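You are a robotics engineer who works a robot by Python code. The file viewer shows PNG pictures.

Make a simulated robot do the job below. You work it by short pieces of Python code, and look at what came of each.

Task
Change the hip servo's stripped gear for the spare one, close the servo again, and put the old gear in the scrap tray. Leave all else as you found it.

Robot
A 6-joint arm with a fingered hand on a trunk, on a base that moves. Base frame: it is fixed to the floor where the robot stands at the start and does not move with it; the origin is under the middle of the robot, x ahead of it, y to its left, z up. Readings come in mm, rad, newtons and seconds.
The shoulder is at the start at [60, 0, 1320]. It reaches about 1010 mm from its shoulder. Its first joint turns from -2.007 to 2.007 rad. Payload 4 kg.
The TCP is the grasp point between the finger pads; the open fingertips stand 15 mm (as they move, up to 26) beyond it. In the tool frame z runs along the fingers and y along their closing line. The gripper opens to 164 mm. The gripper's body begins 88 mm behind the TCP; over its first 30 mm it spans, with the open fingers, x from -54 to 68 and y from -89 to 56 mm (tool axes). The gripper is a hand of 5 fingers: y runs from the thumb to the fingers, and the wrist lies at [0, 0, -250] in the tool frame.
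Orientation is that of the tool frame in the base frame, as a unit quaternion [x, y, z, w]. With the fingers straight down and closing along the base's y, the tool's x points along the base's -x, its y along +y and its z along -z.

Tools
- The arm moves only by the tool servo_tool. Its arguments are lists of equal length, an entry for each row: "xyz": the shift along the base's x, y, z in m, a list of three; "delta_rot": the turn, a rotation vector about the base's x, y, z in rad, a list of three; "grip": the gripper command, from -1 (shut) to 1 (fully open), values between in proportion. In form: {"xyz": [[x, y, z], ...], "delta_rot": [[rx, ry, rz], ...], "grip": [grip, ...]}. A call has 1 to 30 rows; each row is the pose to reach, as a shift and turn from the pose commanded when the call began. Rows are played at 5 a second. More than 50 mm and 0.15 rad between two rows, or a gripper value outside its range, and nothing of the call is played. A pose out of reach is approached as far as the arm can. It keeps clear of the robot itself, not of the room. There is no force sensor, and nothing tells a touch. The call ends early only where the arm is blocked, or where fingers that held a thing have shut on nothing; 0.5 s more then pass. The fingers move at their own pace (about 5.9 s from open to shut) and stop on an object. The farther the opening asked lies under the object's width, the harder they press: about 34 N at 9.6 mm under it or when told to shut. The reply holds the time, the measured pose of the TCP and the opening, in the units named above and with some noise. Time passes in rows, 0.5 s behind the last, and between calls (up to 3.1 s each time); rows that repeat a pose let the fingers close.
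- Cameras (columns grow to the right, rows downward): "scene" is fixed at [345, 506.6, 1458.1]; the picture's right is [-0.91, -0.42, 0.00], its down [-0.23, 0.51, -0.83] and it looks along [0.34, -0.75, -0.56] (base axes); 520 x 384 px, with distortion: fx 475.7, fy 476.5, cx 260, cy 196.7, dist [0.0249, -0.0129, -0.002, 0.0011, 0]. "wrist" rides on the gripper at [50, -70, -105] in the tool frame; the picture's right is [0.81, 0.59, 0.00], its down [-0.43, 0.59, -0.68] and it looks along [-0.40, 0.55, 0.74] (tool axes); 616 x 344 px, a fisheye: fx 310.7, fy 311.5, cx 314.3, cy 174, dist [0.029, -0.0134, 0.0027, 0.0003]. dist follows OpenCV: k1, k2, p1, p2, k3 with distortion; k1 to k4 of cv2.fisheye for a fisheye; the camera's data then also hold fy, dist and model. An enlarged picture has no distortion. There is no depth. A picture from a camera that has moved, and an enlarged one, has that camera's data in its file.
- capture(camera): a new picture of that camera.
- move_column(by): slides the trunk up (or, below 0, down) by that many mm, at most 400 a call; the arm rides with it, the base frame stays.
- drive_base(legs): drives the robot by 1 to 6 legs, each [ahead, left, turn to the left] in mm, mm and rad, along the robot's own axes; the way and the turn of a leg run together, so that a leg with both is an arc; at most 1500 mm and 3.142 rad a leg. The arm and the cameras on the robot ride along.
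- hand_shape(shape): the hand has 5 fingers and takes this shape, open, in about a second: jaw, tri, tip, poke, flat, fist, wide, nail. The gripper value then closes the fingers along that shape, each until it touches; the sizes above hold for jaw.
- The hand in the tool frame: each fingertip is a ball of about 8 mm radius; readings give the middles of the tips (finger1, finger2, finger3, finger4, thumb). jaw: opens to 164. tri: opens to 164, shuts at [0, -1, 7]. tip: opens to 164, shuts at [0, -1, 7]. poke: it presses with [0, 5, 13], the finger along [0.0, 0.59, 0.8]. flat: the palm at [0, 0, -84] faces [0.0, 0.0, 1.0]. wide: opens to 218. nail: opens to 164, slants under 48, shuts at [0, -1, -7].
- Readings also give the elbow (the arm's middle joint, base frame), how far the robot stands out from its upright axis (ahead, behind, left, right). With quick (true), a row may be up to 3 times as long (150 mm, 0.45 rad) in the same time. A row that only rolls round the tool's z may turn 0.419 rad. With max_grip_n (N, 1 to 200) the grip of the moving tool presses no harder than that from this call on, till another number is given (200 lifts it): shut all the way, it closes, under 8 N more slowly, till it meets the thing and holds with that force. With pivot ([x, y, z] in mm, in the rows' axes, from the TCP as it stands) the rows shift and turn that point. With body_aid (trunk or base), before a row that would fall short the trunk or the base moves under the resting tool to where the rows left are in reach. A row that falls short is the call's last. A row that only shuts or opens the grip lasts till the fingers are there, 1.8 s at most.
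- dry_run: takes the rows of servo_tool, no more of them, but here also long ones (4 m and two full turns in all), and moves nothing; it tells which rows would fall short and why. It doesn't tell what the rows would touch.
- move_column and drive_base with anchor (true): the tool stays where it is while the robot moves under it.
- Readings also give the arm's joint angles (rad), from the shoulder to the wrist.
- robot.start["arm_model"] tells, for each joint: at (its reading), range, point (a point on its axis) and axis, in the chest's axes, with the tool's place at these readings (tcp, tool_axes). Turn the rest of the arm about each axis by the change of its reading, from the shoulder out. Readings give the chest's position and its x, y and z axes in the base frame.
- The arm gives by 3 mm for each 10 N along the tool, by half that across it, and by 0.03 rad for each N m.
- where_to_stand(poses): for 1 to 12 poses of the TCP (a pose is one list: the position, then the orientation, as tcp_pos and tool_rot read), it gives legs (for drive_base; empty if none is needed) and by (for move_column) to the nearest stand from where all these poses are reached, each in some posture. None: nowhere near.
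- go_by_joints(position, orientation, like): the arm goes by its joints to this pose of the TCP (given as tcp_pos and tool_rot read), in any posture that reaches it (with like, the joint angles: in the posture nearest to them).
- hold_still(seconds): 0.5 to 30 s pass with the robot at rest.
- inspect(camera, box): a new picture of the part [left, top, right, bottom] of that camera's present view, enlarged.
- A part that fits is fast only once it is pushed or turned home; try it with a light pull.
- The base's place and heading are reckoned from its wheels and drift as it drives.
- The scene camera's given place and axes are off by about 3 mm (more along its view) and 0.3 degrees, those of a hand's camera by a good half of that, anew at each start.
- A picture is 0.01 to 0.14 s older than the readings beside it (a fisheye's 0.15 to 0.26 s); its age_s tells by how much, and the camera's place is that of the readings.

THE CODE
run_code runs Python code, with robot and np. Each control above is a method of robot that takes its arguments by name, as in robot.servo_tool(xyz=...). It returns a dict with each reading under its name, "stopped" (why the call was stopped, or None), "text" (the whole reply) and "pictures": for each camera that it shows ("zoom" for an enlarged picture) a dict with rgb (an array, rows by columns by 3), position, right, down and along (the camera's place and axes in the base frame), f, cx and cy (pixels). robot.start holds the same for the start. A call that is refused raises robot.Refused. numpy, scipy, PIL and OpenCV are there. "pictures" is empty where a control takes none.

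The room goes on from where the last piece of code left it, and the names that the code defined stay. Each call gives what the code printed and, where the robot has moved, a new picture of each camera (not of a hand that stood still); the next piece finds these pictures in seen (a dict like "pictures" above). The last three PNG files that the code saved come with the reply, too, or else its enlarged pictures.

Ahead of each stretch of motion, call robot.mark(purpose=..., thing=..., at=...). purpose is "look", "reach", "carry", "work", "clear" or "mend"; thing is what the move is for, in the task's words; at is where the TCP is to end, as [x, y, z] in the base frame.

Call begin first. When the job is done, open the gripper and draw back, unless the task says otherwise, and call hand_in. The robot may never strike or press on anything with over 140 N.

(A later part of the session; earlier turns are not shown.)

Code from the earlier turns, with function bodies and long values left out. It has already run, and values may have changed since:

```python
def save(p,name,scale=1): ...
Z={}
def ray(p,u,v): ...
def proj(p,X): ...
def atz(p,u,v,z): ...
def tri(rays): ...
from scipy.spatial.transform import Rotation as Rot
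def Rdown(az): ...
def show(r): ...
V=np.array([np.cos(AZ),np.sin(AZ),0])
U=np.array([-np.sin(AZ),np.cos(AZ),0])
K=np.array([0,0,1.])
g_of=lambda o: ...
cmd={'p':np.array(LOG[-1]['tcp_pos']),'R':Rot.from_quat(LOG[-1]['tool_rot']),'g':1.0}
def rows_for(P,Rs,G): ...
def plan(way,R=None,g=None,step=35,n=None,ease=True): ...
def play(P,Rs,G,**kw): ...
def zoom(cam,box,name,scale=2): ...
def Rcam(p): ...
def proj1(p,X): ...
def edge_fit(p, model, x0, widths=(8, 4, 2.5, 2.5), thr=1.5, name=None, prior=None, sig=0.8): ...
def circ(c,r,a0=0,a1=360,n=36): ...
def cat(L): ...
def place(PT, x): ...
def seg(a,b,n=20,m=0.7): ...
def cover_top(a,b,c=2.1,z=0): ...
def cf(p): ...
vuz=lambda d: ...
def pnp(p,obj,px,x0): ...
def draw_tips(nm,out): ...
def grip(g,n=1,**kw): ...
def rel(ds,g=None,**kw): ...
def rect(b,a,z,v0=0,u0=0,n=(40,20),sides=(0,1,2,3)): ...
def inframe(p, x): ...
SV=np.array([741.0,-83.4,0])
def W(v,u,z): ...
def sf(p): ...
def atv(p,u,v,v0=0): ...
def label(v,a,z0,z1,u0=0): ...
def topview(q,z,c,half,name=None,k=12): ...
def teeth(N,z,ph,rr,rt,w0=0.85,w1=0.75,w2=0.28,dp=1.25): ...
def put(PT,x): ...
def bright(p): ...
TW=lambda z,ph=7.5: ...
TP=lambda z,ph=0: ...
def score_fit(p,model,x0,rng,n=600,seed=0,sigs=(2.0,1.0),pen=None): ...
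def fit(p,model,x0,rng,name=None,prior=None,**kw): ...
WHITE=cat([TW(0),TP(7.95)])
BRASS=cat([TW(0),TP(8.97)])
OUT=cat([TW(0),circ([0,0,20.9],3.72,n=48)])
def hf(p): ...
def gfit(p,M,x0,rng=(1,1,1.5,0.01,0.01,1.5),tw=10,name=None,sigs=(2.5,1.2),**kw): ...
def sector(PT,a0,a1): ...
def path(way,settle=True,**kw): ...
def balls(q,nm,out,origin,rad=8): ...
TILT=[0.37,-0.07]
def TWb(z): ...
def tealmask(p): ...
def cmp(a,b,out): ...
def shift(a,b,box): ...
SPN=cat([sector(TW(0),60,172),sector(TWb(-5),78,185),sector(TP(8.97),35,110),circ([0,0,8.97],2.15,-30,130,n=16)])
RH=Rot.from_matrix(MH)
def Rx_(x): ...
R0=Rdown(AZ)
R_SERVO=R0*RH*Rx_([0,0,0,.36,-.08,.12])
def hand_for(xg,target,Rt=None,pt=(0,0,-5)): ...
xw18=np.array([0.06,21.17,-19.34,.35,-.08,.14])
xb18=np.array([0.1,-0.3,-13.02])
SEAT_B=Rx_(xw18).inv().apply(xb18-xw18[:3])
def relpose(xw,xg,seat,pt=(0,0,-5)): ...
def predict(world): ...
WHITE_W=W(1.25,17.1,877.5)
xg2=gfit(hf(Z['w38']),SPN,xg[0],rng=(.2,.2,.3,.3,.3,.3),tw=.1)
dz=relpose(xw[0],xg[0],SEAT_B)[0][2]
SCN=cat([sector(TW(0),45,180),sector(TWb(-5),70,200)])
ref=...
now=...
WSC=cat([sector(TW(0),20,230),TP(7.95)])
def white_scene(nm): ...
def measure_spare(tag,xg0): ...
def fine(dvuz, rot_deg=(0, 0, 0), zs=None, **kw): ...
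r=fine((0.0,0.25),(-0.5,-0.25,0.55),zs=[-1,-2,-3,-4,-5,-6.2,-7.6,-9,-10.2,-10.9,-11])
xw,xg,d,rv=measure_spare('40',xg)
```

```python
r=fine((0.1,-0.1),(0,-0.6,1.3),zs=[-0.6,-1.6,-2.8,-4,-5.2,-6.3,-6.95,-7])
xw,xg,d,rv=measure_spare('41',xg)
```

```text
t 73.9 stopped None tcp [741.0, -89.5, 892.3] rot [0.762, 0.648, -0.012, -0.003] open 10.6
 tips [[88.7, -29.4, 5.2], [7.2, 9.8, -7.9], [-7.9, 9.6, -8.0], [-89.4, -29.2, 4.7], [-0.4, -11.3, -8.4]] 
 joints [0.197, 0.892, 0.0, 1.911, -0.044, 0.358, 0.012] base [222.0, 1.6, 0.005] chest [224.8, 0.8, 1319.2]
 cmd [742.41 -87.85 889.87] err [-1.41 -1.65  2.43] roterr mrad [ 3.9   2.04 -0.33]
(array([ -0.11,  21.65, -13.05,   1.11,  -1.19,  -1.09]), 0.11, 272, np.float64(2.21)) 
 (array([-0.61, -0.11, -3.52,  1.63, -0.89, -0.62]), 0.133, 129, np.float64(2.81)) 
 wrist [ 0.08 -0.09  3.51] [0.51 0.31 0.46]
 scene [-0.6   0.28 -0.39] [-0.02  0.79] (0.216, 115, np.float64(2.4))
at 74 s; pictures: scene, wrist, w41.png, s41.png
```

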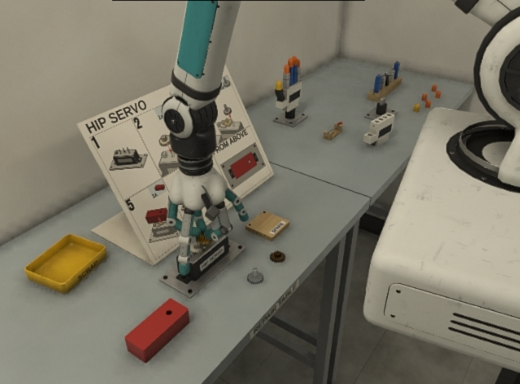

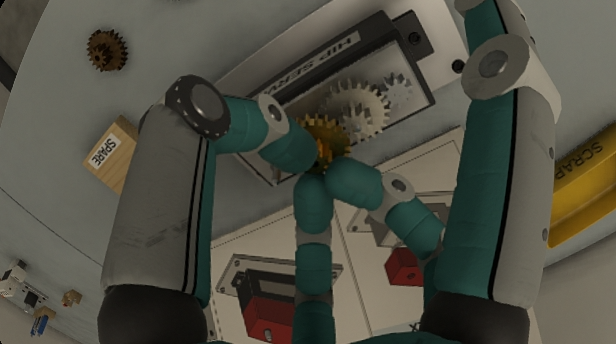

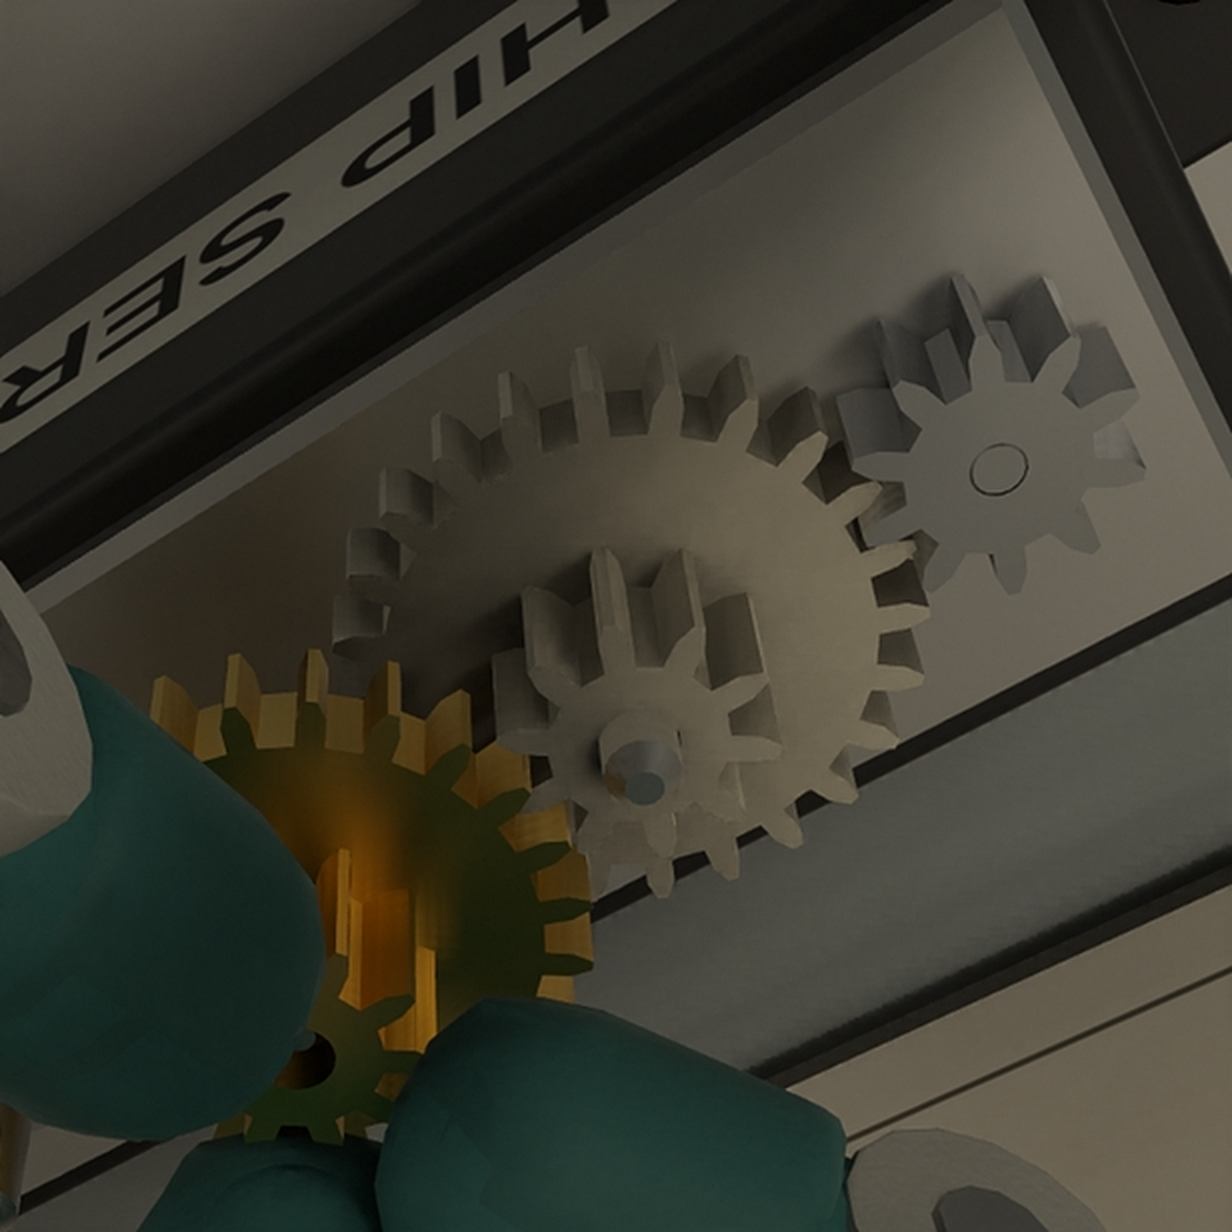

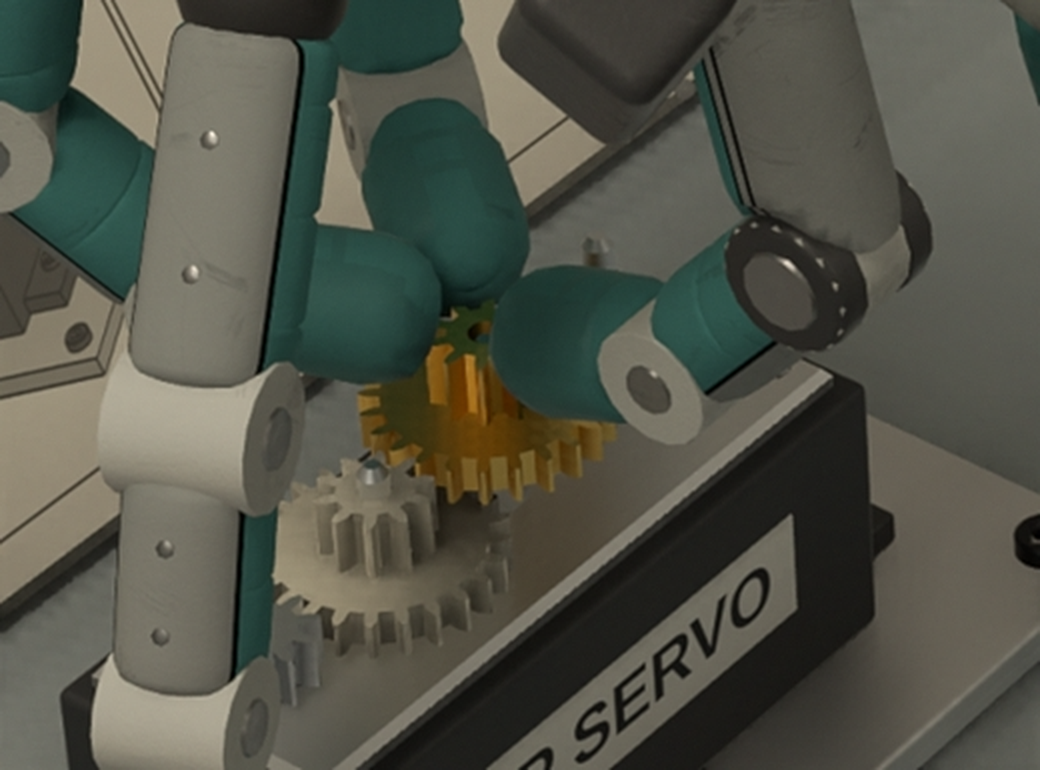

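```python
robot.mark(purpose='work',thing="spare gear",at=(cmd['p']-7.5*K).tolist())
r=fine((0,0),(0,0,-0.3),zs=[-1,-2.2,-3.4,-4.6,-5.8,-7,-7.45,-7.5])
xw,xg,d,rv=measure_spare('42',xg+[0,0,1.3,0,0,0])
```

```text
t 75.6 stopped None tcp [739.7, -90.1, 887.4] rot [0.761, 0.648, -0.011, -0.001] open 12.0
 tips [[88.7, -29.4, 5.2], [7.8, 10.2, -9.0], [-7.9, 9.6, -8.0], [-89.4, -29.2, 4.7], [0.0, -12.1, -7.6]] 
 joints [0.197, 0.902, 0.0, 1.906, -0.044, 0.351, 0.014] base [222.1, 1.6, 0.005] chest [223.1, 2.2, 1320.4]
 cmd [742.41 -87.85 882.37] err [-2.71 -2.25  5.03] roterr mrad [ 2.14 -2.06  6.25]
(array([-0.56, 21.62, -8.35,  1.14, -0.97, -1.09]), 0.136, 287, np.float64(2.3)) 
 (array([-0.99, -0.14, -2.43,  1.34, -1.11, -0.47]), 0.183, 117, np.float64(2.14)) 
 wrist [ 0.1  -0.19 -0.09] [ 0.19 -0.14  0.62]
 scene [-0.03 -0.37 -0.19] [-0.05  0.63] (0.242, 112, np.float64(2.29))
at 76 s; pictures: scene, wrist, w42.png, s42.png
```

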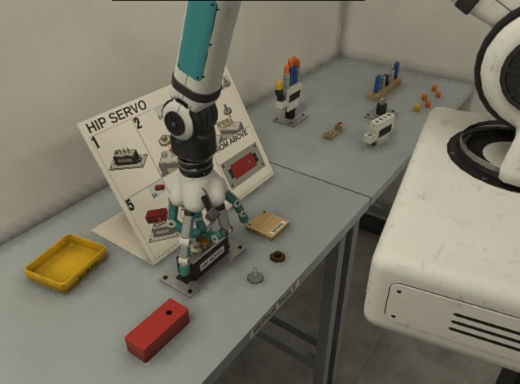

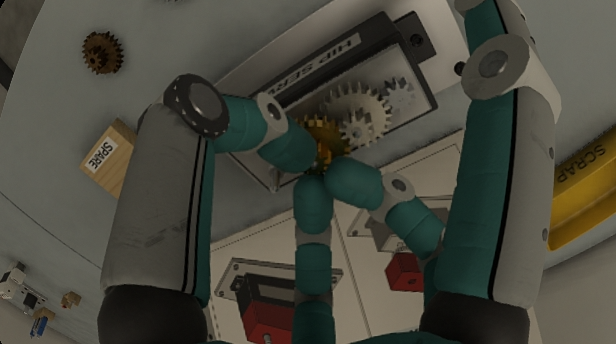

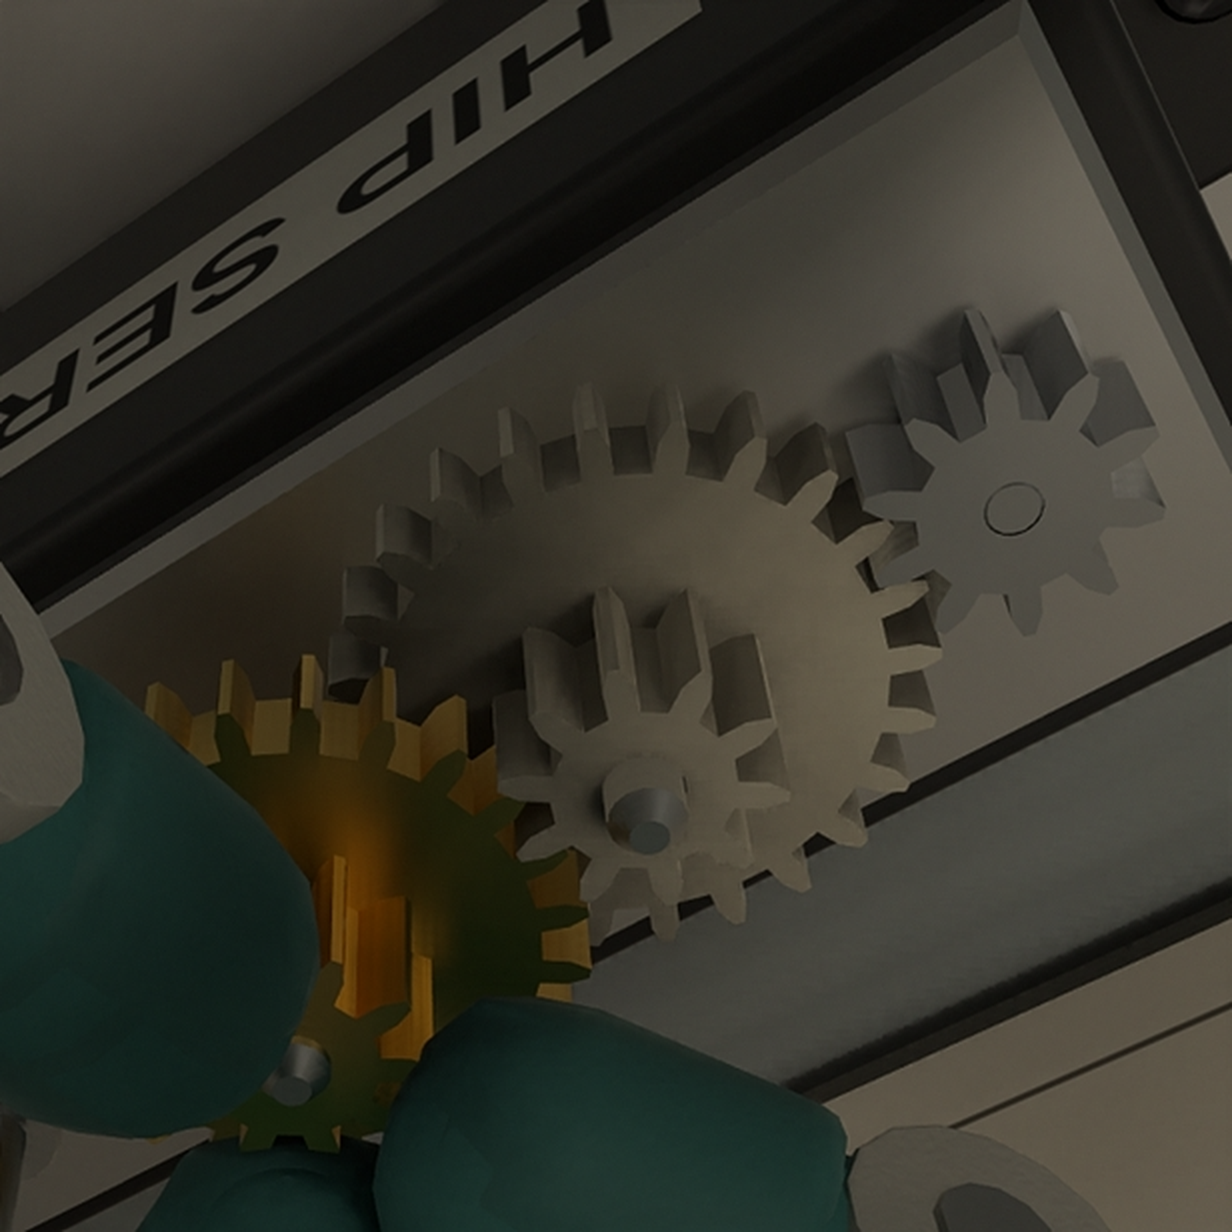

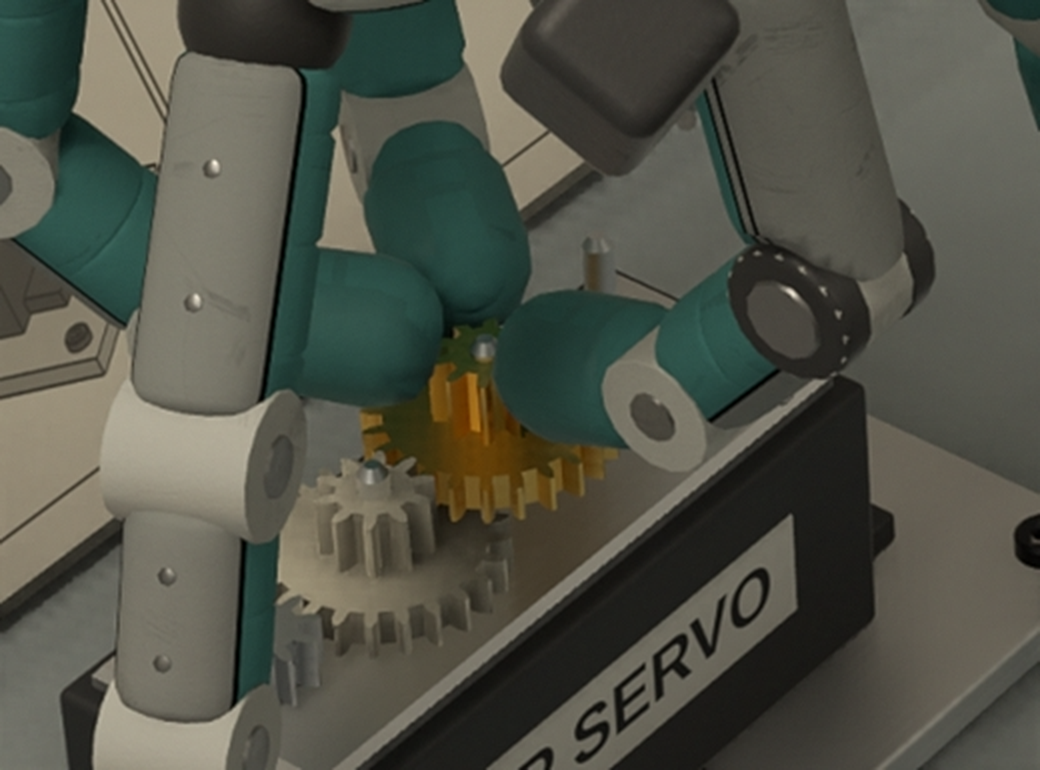

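```python
robot.mark(purpose='clear',thing="spare gear",at=W(-15,-8,928).tolist())
r=rel([[0,0,1],[0,0,2],[0,0,3],[0,0,4],[0,0,5]],g=g_of(28))
r=play(*path([cmd['p']+[0,0,28],W(-15,-8,928)],R=R0,v0=4,v1=6,settle=False))
r=robot.hand_shape(shape='tri');show(r);cmd['g']=1.0
p=zoom('wrist',[280,55,420,195],'w43');h=hf(p)
xw=gfit(h,WHITE,predict(WHITE_W),rng=(1.5,1.5,2,.01,.01,.5),tw=.5,n=1000);print(xw)
xb=gfit(h,BRASS,[*(xw[0][:3]+Rx_(xw[0]).apply(SEAT_B)),*xw[0][3:]],rng=(.5,.5,.5,.01,.01,2),tw=.5);print(xb,relpose(xw[0],xb[0],SEAT_B))
```

```text
t 77.1 stopped None tcp [740.3, -88.8, 888.2] rot [0.762, 0.648, -0.011, -0.002] open 27.5
 tips [[111.1, -36.1, -8.8], [12.7, 16.9, -7.8], [-13.2, 17.1, -7.9], [-108.3, -35.0, -6.4], [-0.3, -22.1, -7.6]] 
 joints [0.197, 0.899, 0.0, 1.908, -0.044, 0.354, 0.012] base [222.1, 1.6, 0.005] chest [224.3, 1.4, 1320.7]
 cmd [742.41 -87.85 887.37] err [-2.11 -0.95  0.83] roterr mrad [ 3.67 -0.79  4.93]
t 78.5 stopped None tcp [723.0, -89.7, 930.7] rot [0.767, 0.642, 0.0, 0.002] open 27.9
 tips [[112.4, -37.1, -10.8], [12.8, 17.5, -7.9], [-13.2, 17.1, -7.9], [-112.1, -36.1, -11.1], [-0.3, -22.1, -7.6]] 
 joints [0.213, 0.766, 0.0, 2.023, -0.005, 0.349, -0.023] base [222.1, 1.6, 0.005] chest [223.9, 1.4, 1320.7]
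 cmd [724.78 -88.5  928.  ] err [-1.78 -1.2   2.7 ] roterr mrad [-3.08 -2.55  8.04]
t 79.4 stopped None tcp [723.2, -89.6, 930.4] rot [0.767, 0.642, 0.0, 0.001] open 157.4
 tips [[112.4, -37.1, -10.8], [51.8, 71.0, 7.0], [-51.5, 71.0, 6.9], [-112.1, -36.1, -11.1], [-0.1, -89.7, 7.3]] 
 joints [0.213, 0.766, 0.0, 2.023, -0.005, 0.351, -0.023] base [222.1, 1.6, 0.005] chest [224.1, 1.4, 1320.8]
(array([ 14.79,  25.27, -50.31,   0.41,   0.08,  -0.12]), 0.088, 288, np.float64(3.36))
(array([ 14.99,   3.64, -44.13,   0.39,   0.07,   0.58]), 0.106, 303, np.float64(2.17)) (array([ 0.24, -0.15, -0.12]), array([-0.02, -0.01,  0.7 ]))
at 80 s; pictures: scene, wrist, w43.png
```

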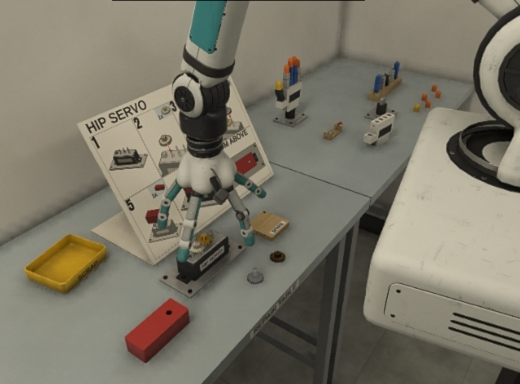

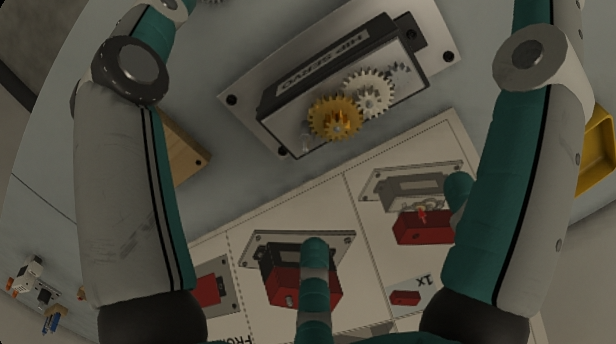

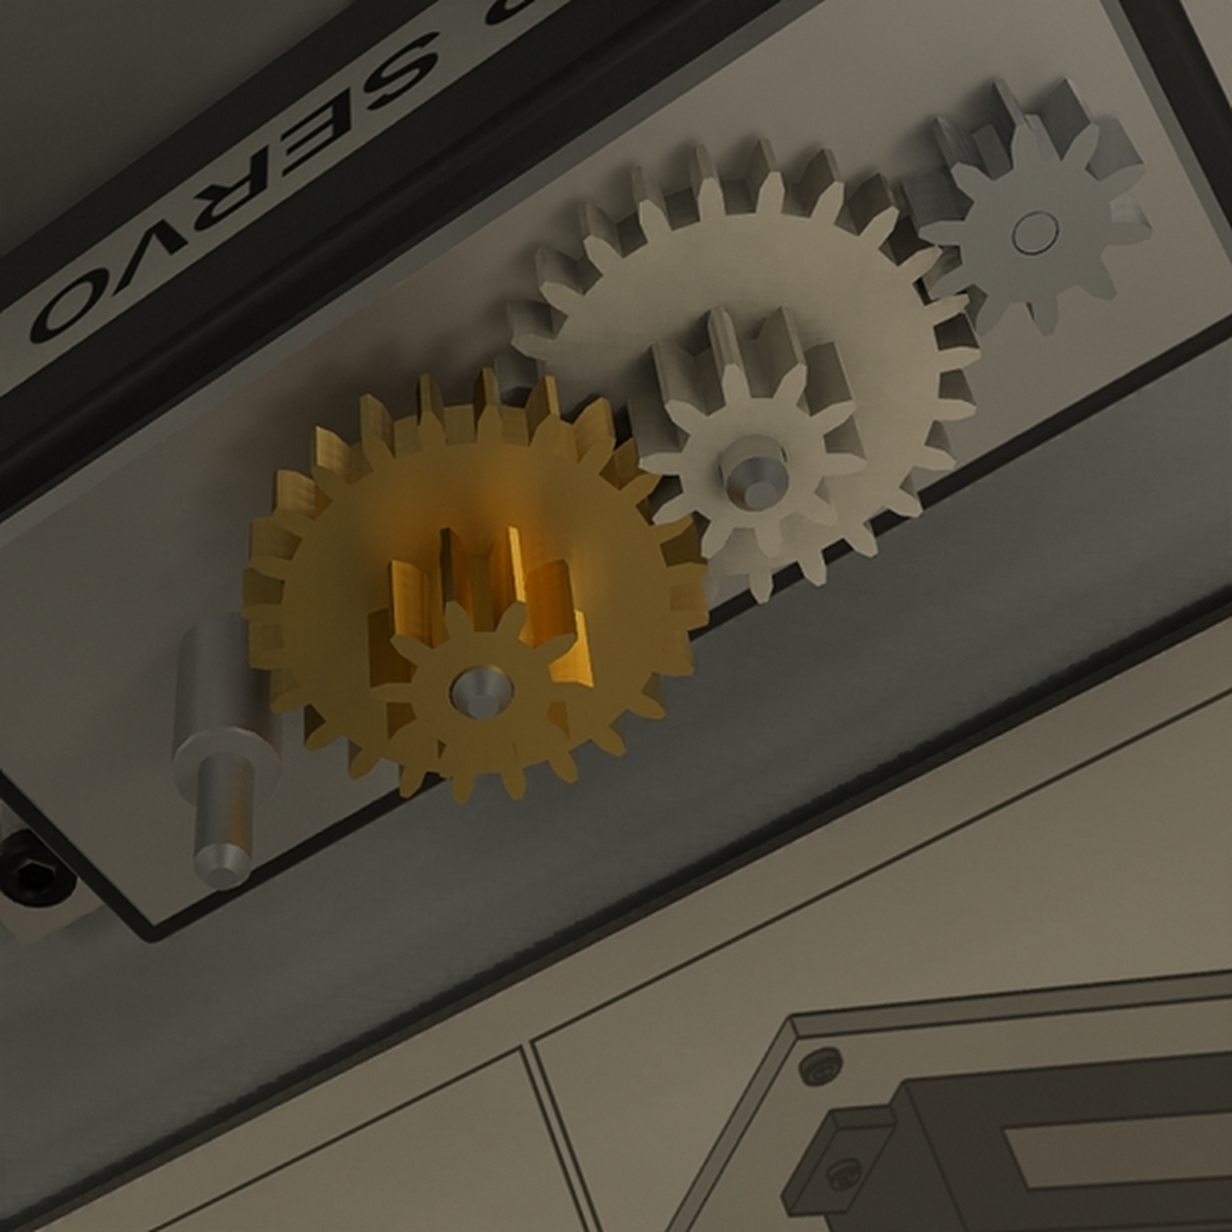

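```python
robot.mark(purpose='reach',thing="output gear",at=W(-105,-25.8,843.5).tolist())
PL=path([W(-105,-25.8,928),W(-105,-25.8,866)],g=g_of(22),step=6.3,v0=4,v1=2);print(len(PL[0]))
r=play(*PL,max_grip_n=20)
p=zoom('wrist',[255,45,395,185],'w44')
x=gfit(hf(p),OUT,[0,0,-39.6]+TILT+[-0.7],rng=(2.5,2.5,2.5,.01,.01,1),tw=1,n=2500,name='a');print(x)
```

```text
25
t 84.7 stopped None tcp [629.3, -91.2, 867.1] rot [0.767, 0.642, 0.0, 0.001] open 22.4
 tips [[112.4, -37.1, -10.8], [12.1, 15.4, 5.8], [-11.0, 15.4, 7.0], [-111.1, -35.7, -9.2], [-0.8, -20.1, 7.0]] 
 joints [0.269, 0.86, 0.0, 2.215, -0.021, 0.065, -0.061] base [222.1, 1.6, 0.005] chest [223.9, 1.3, 1320.8]
 cmd [633.05 -89.44 866.  ] err [-3.75 -1.76  1.1 ] roterr mrad [-1.54 -1.28  8.04]
(array([  0.28,   1.54, -40.99,   0.39,   0.1 ,  -0.87]), 0.095, 199, np.float64(1.81))
at 85 s; pictures: scene, wrist, w44.png, a.png
```

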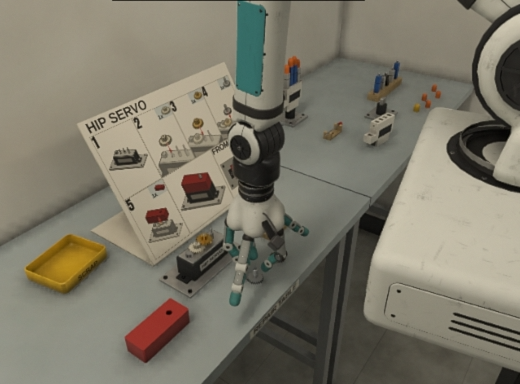

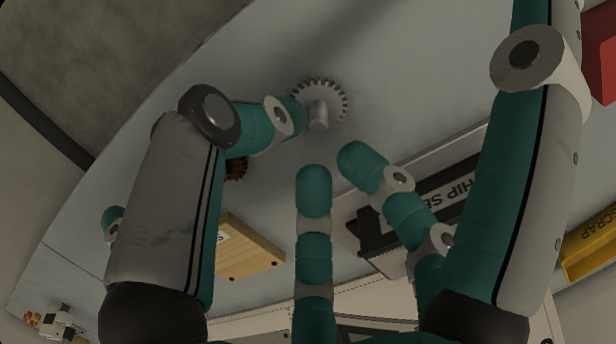

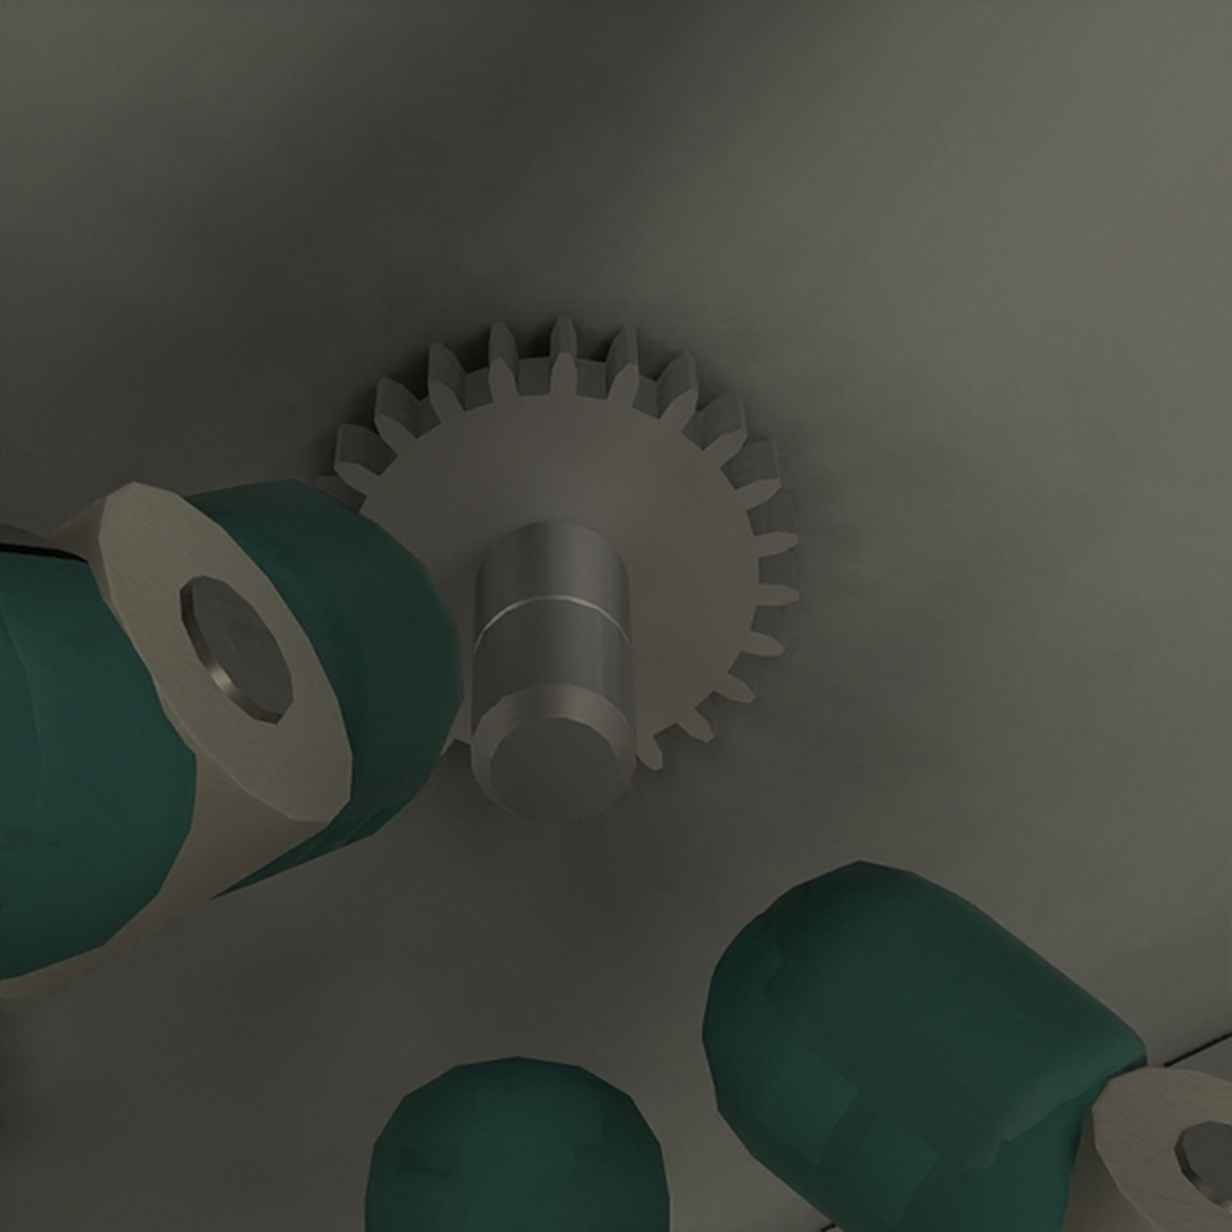

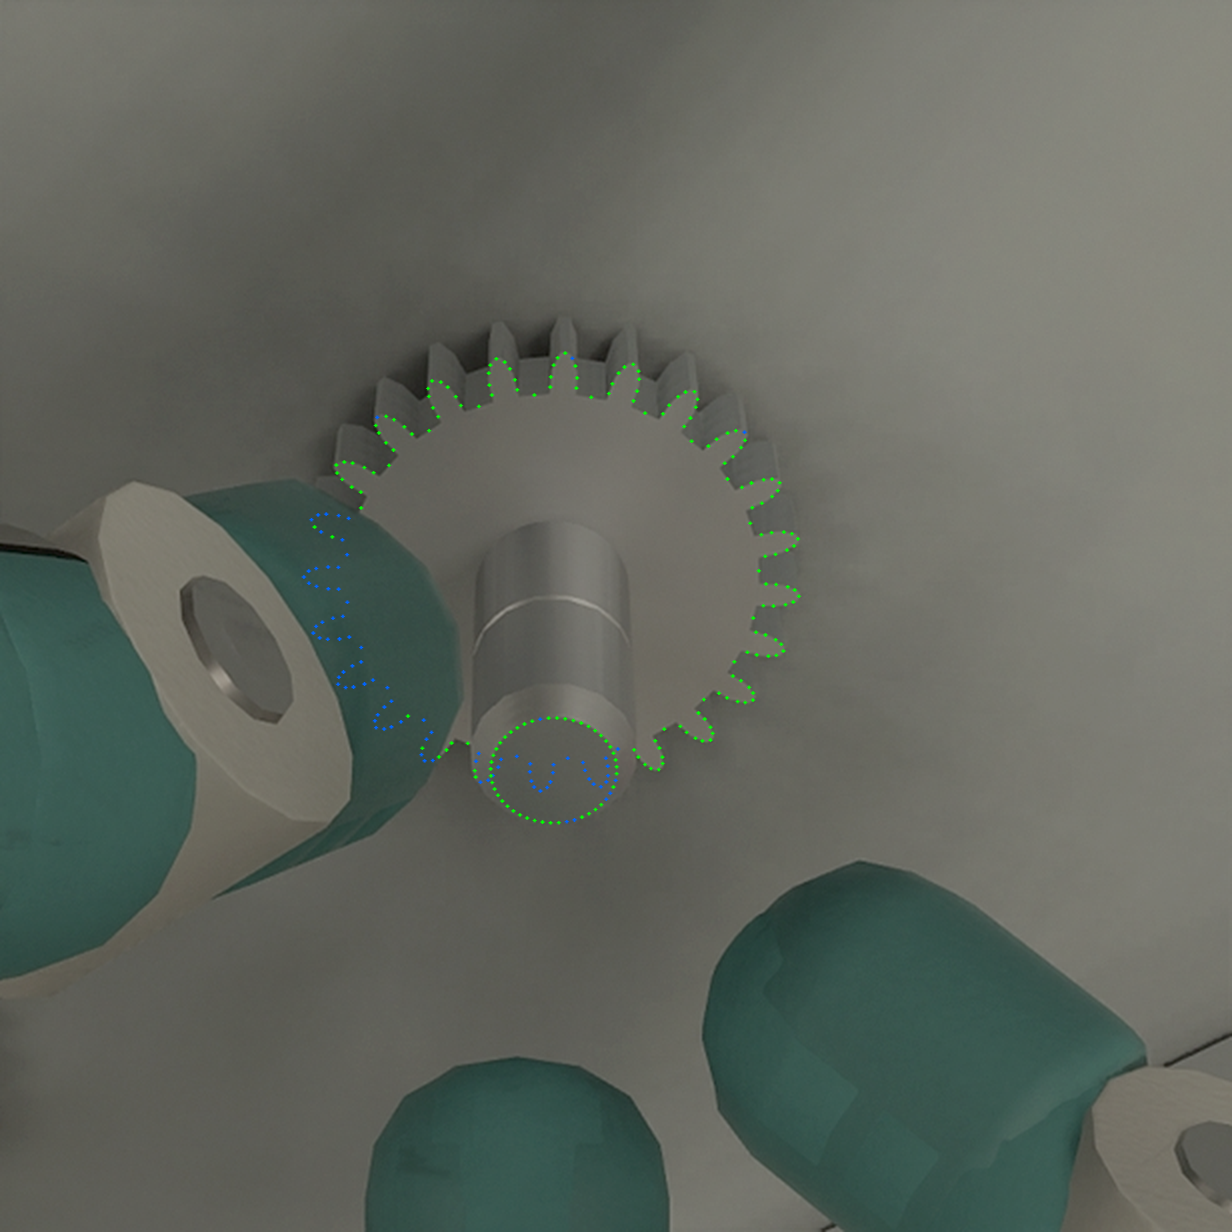

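```python
TILT=[0.4,0.09];R_SERVO=R0*RH*Rx_([0,0,0,.4,.09,-.12])
r=play(*path([cmd['p']+0.1*V+1.3*U-23*K],v0=6,v1=3,settle=False))
r=grip(-1,max_grip_n=20)
p=zoom('wrist',[265,70,395,200],'w45')
OUTH=cat([sector(TW(0),65,175),sector(TWb(-5),85,195),circ([0,0,20.9],3.72,n=60)])
for nm in ('w13','w15','w16'): print(nm,gfit(hf(Z[nm]),OUTH,[0.2,0,-17.4]+TILT+[-1],tw=.1,rng=(.6,.6,1,1,1,1)))
x=gfit(hf(p),OUTH,[0.2,0,-17.3]+TILT+[-1.3],rng=(1,1,1.5,1,1,1.5),tw=.1,n=2000,name='a');print(x);xo=x[0]
```

```text
t 85.8 stopped None tcp [631.9, -90.2, 843.7] rot [0.767, 0.642, 0.0, 0.001] open 22.4
 tips [[112.4, -37.1, -10.8], [12.1, 15.4, 5.8], [-11.0, 15.4, 7.0], [-111.1, -35.7, -9.2], [-0.8, -20.1, 7.0]] 
 joints [0.265, 0.932, 0.0, 2.175, -0.037, 0.031, -0.042] base [222.1, 1.6, 0.005] chest [224.0, 1.3, 1320.7]
 cmd [633.38 -88.19 843.  ] err [-1.48 -2.01  0.7 ] roterr mrad [-1.54 -1.28  8.04]
t 87.3 stopped None tcp [631.7, -90.1, 843.8] rot [0.767, 0.642, 0.0, 0.001] open 5.1
 tips [[104.8, -33.7, -3.3], [5.4, 8.9, 5.7], [-6.7, 8.6, 6.9], [-103.9, -34.6, -4.3], [0.1, -8.4, 5.5]] 
 joints [0.265, 0.932, 0.0, 2.175, -0.037, 0.031, -0.042] base [222.1, 1.6, 0.005] chest [223.9, 1.3, 1320.7]
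 cmd [633.38 -88.19 843.  ] err [-1.68 -1.91  0.8 ] roterr mrad [-1.54 -1.28  8.04]
w13 (array([  0.22,   0.02, -17.05,  -0.31,   0.26,  -1.14]), 0.122, 131, np.float64(2.63))
w15 (array([  0.05,   0.07, -17.05,  -0.36,   0.59,  -1.18]), 0.189, 139, np.float64(1.92))
w16 (array([  0.43,   0.22, -17.85,   0.17,  -0.22,  -0.68]), 0.143, 135, np.float64(2.0))
(array([ -0.62,   0.3 , -16.3 ,  -0.42,   0.55,  -4.15]), 0.176, 138, np.float64(1.91))
at 87 s; pictures: scene, wrist, w45.png, a.png
```

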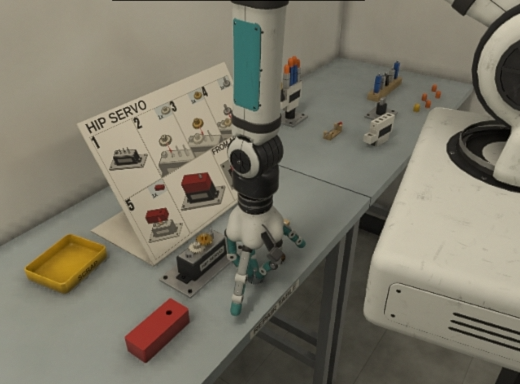

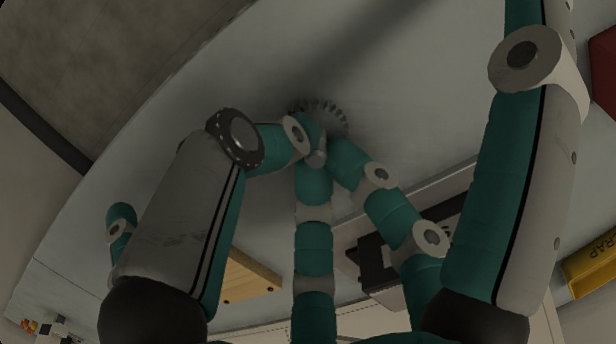

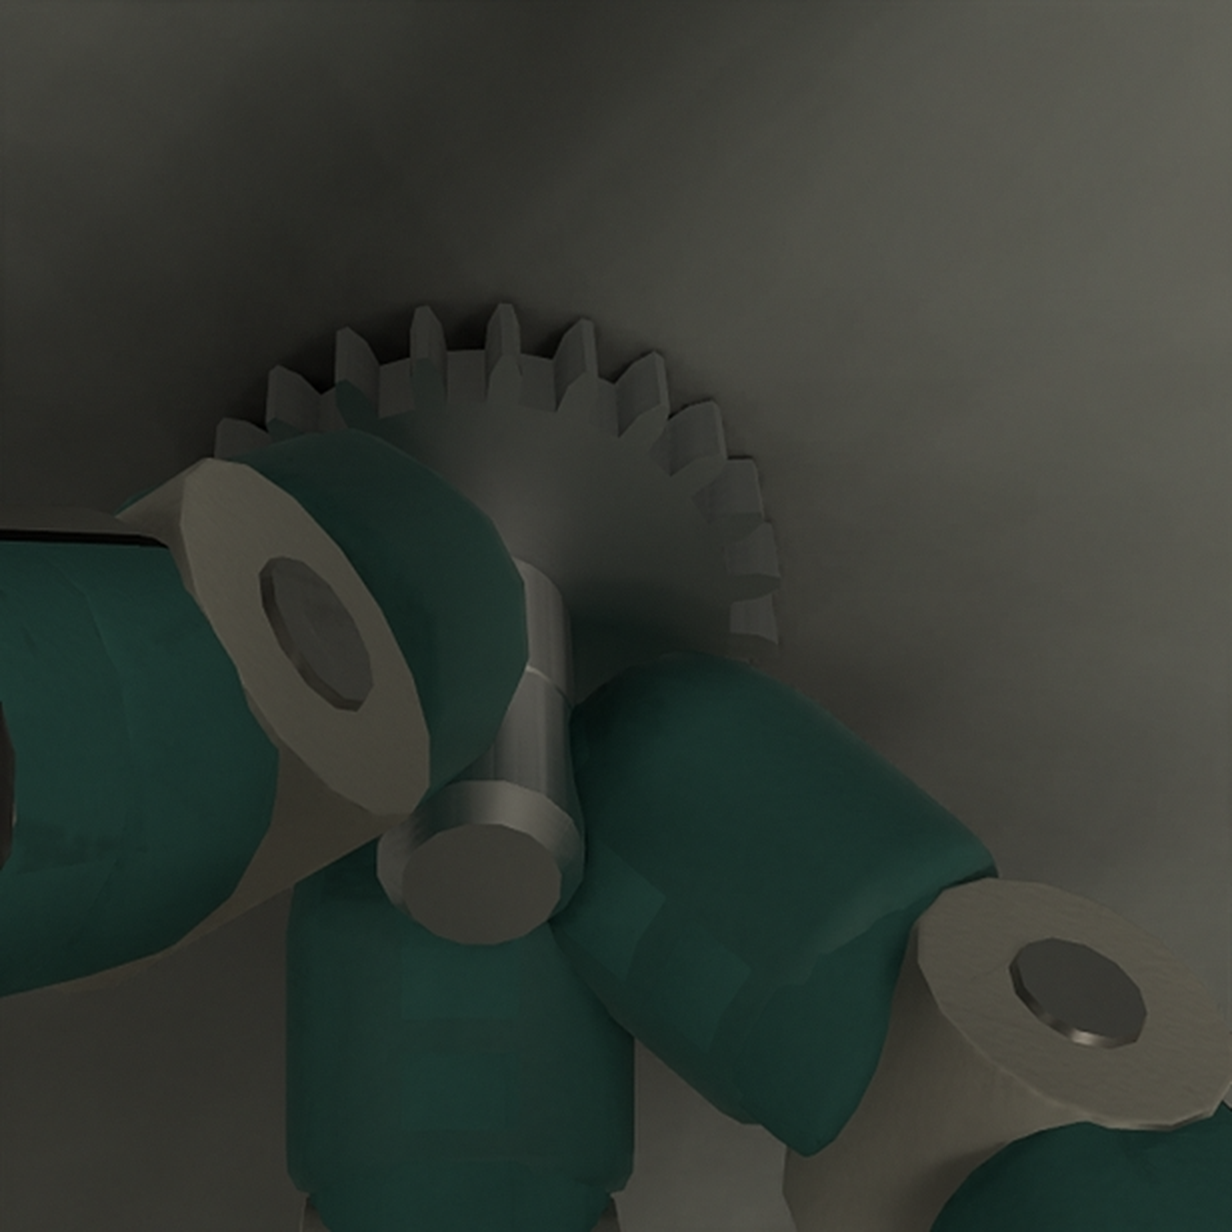

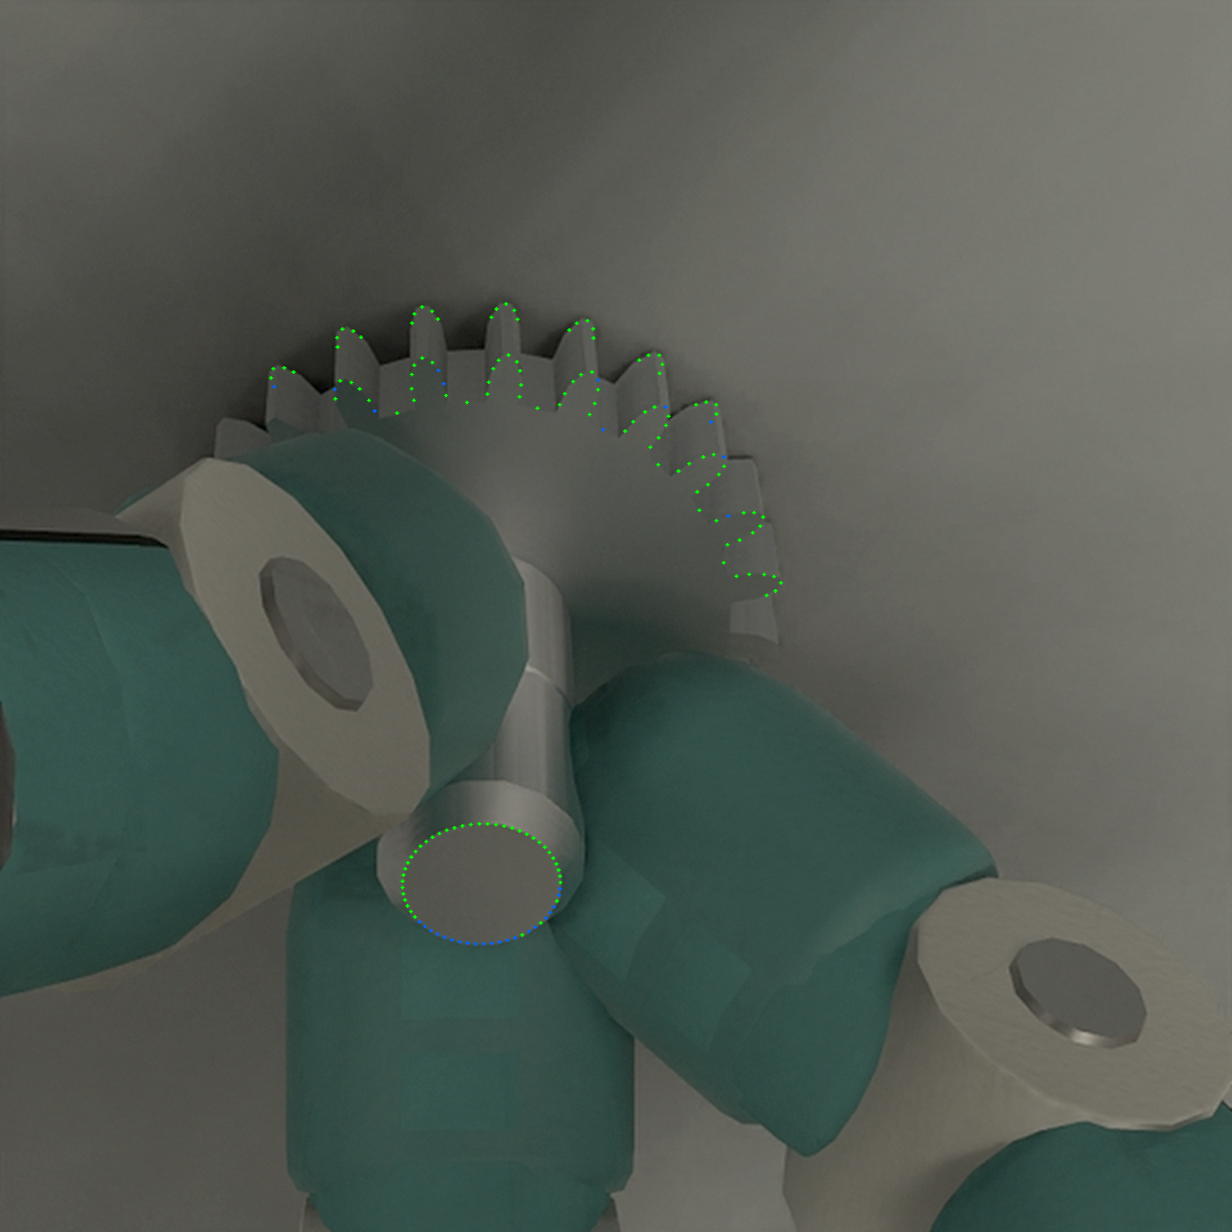

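```python
xw12=np.array([1.35,43.26,-56.44,.28,-.15,.11]);SEAT_O=Rx_(xw12).inv().apply(np.array([1.35,.4,-43.57])-xw12[:3]);print(SEAT_O)
WHITE_W=W(0.6,17.6,877.0)
tgt=WHITE_W+R_SERVO.apply(SEAT_O+[0,0,-5+16.5])
P1,R1=hand_for(xo,tgt,Rt=R_SERVO*Rot.from_rotvec([0,0,np.radians(-.3)]));print(vuz(P1-SV),np.degrees((R1*R0.inv()).as_rotvec()))
PL=path([cmd['p']+[0,0,105],P1+[0,0,28],P1],R=R1,v0=4,v1=2.5,step=30,acc=9);print(np.array([vuz(p-SV) for p in PL[0]]))
PL=[l+[l[-1]]*2 for l in PL]
robot.mark(purpose='carry',thing="output gear",at=(P1-16.5*K).tolist())
r=play(*PL)
OSC=cat([sector(TW(0),60,200),sector(TWb(-5),70,210),circ([0,0,20.9],3.72,n=30)])
refO=fit(sf(Z['s10']),lambda x:put(cat([sector(TW(0),130,400-1),circ([0,0,20.9],3.72,n=30)]),[x[0],x[1],-8.7,0,0,x[2]]),[-.3,-26.2,0],[.4,.4,.5],sigs=(1,.7));print(refO)
def measure_out(tag,xg0):
    zoom('wrist',[278,30,428,180],'w'+tag);zoom('scene',[186,202,238,252],'s'+tag);h=hf(Z['w'+tag])
    xw=gfit(h,WHITE,predict(WHITE_W),rng=(2,2,2,.01,.01,.5),tw=.5,n=2000)
    xb=gfit(h,BRASS,[*(xw[0][:3]+Rx_(xw[0]).apply(SEAT_B)),*xw[0][3:]],rng=(.5,.5,.5,.01,.01,2),tw=.5)
    xg=gfit(h,OUTH,xg0,rng=(.7,.7,1.5,1,1,1.5),tw=.1,n=1500,name='a')
    d,rv=relpose(xw[0],xg[0],SEAT_O);print(xw,'\n brass',relpose(xw[0],xb[0],SEAT_B),'\n',xg,'\n wrist',d,rv)
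    now=fit(sf(Z['s'+tag]),lambda x:put(OSC,[x[0],x[1],-8.7+d[2],x[3],x[4],x[2]]),[-.3,-26.2,0,0,0],[1.5,1.5,1,.5,.5],sigs=(1.5,.8));print(' scene',now[0][:3]-refO[0],now[0][3:],now[1:])
    return xw[0],xg[0],d,rv
xw,xo,d,rv=measure_out('46',xo)
```

```text
[ -0.05 -42.8   13.08]
[  1.03 -25.91 922.58] [ 0.74 -0.61  3.72]
[[-104.9   -24.5   849.15]
 [-104.9   -24.5   859.63]
 [-104.9   -24.5   874.44]
 [-104.41  -24.51  893.58]
 [-101.21  -24.55  916.79]
 [ -86.54  -24.74  939.63]
 [ -60.08  -25.09  948.77]
 [ -35.95  -25.41  949.31]
 [ -16.22  -25.68  947.58]
 [  -2.21  -25.86  941.67]
 [   0.99  -25.9   931.82]
 [   1.03  -25.91  925.88]
 [   1.03  -25.91  922.98]
 [   1.03  -25.91  922.63]
 [   1.03  -25.91  922.58]]
t 90.9 stopped None tcp [735.1, -110.6, 924.9] rot [0.749, 0.663, 0.006, -0.002] open 5.2
 tips [[88.9, -28.4, 5.5], [5.4, 8.9, 5.7], [-6.7, 8.6, 6.9], [-88.8, -29.2, 5.6], [0.1, -8.4, 5.5]] 
 joints [0.26, 0.799, 0.0, 1.967, 0.038, 0.372, -0.166] base [222.1, 1.6, 0.005] chest [224.2, 1.2, 1320.8]
 cmd [ 737.24 -109.05  922.58] err [-2.14 -1.55  2.32] roterr mrad [-2.29  3.91 -1.65]
(array([ -0.31, -25.94,   0.1 ]), 0.149, 160, np.float64(2.36))
(array([  2.03,  42.71, -46.21,  -0.53,   0.26,  -3.32]), 0.084, 285, np.float64(3.1)) 
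 brass (array([ 0.23, -0.12, -0.15]), array([0.07, 0.03, 0.72])) 
 (array([ -0.41,   0.75, -15.94,   0.83,   0.12,  -3.7 ]), 0.176, 142, np.float64(2.22)) 
 wrist [-0.08  0.59 16.8 ] [ 1.37 -0.06 -0.38]
 scene [-0.14  0.55  0.23] [ 1.79 -0.32] (0.2, 132, np.float64(1.82))
at 91 s; pictures: scene, wrist, w46.png, s46.png, a.png
```

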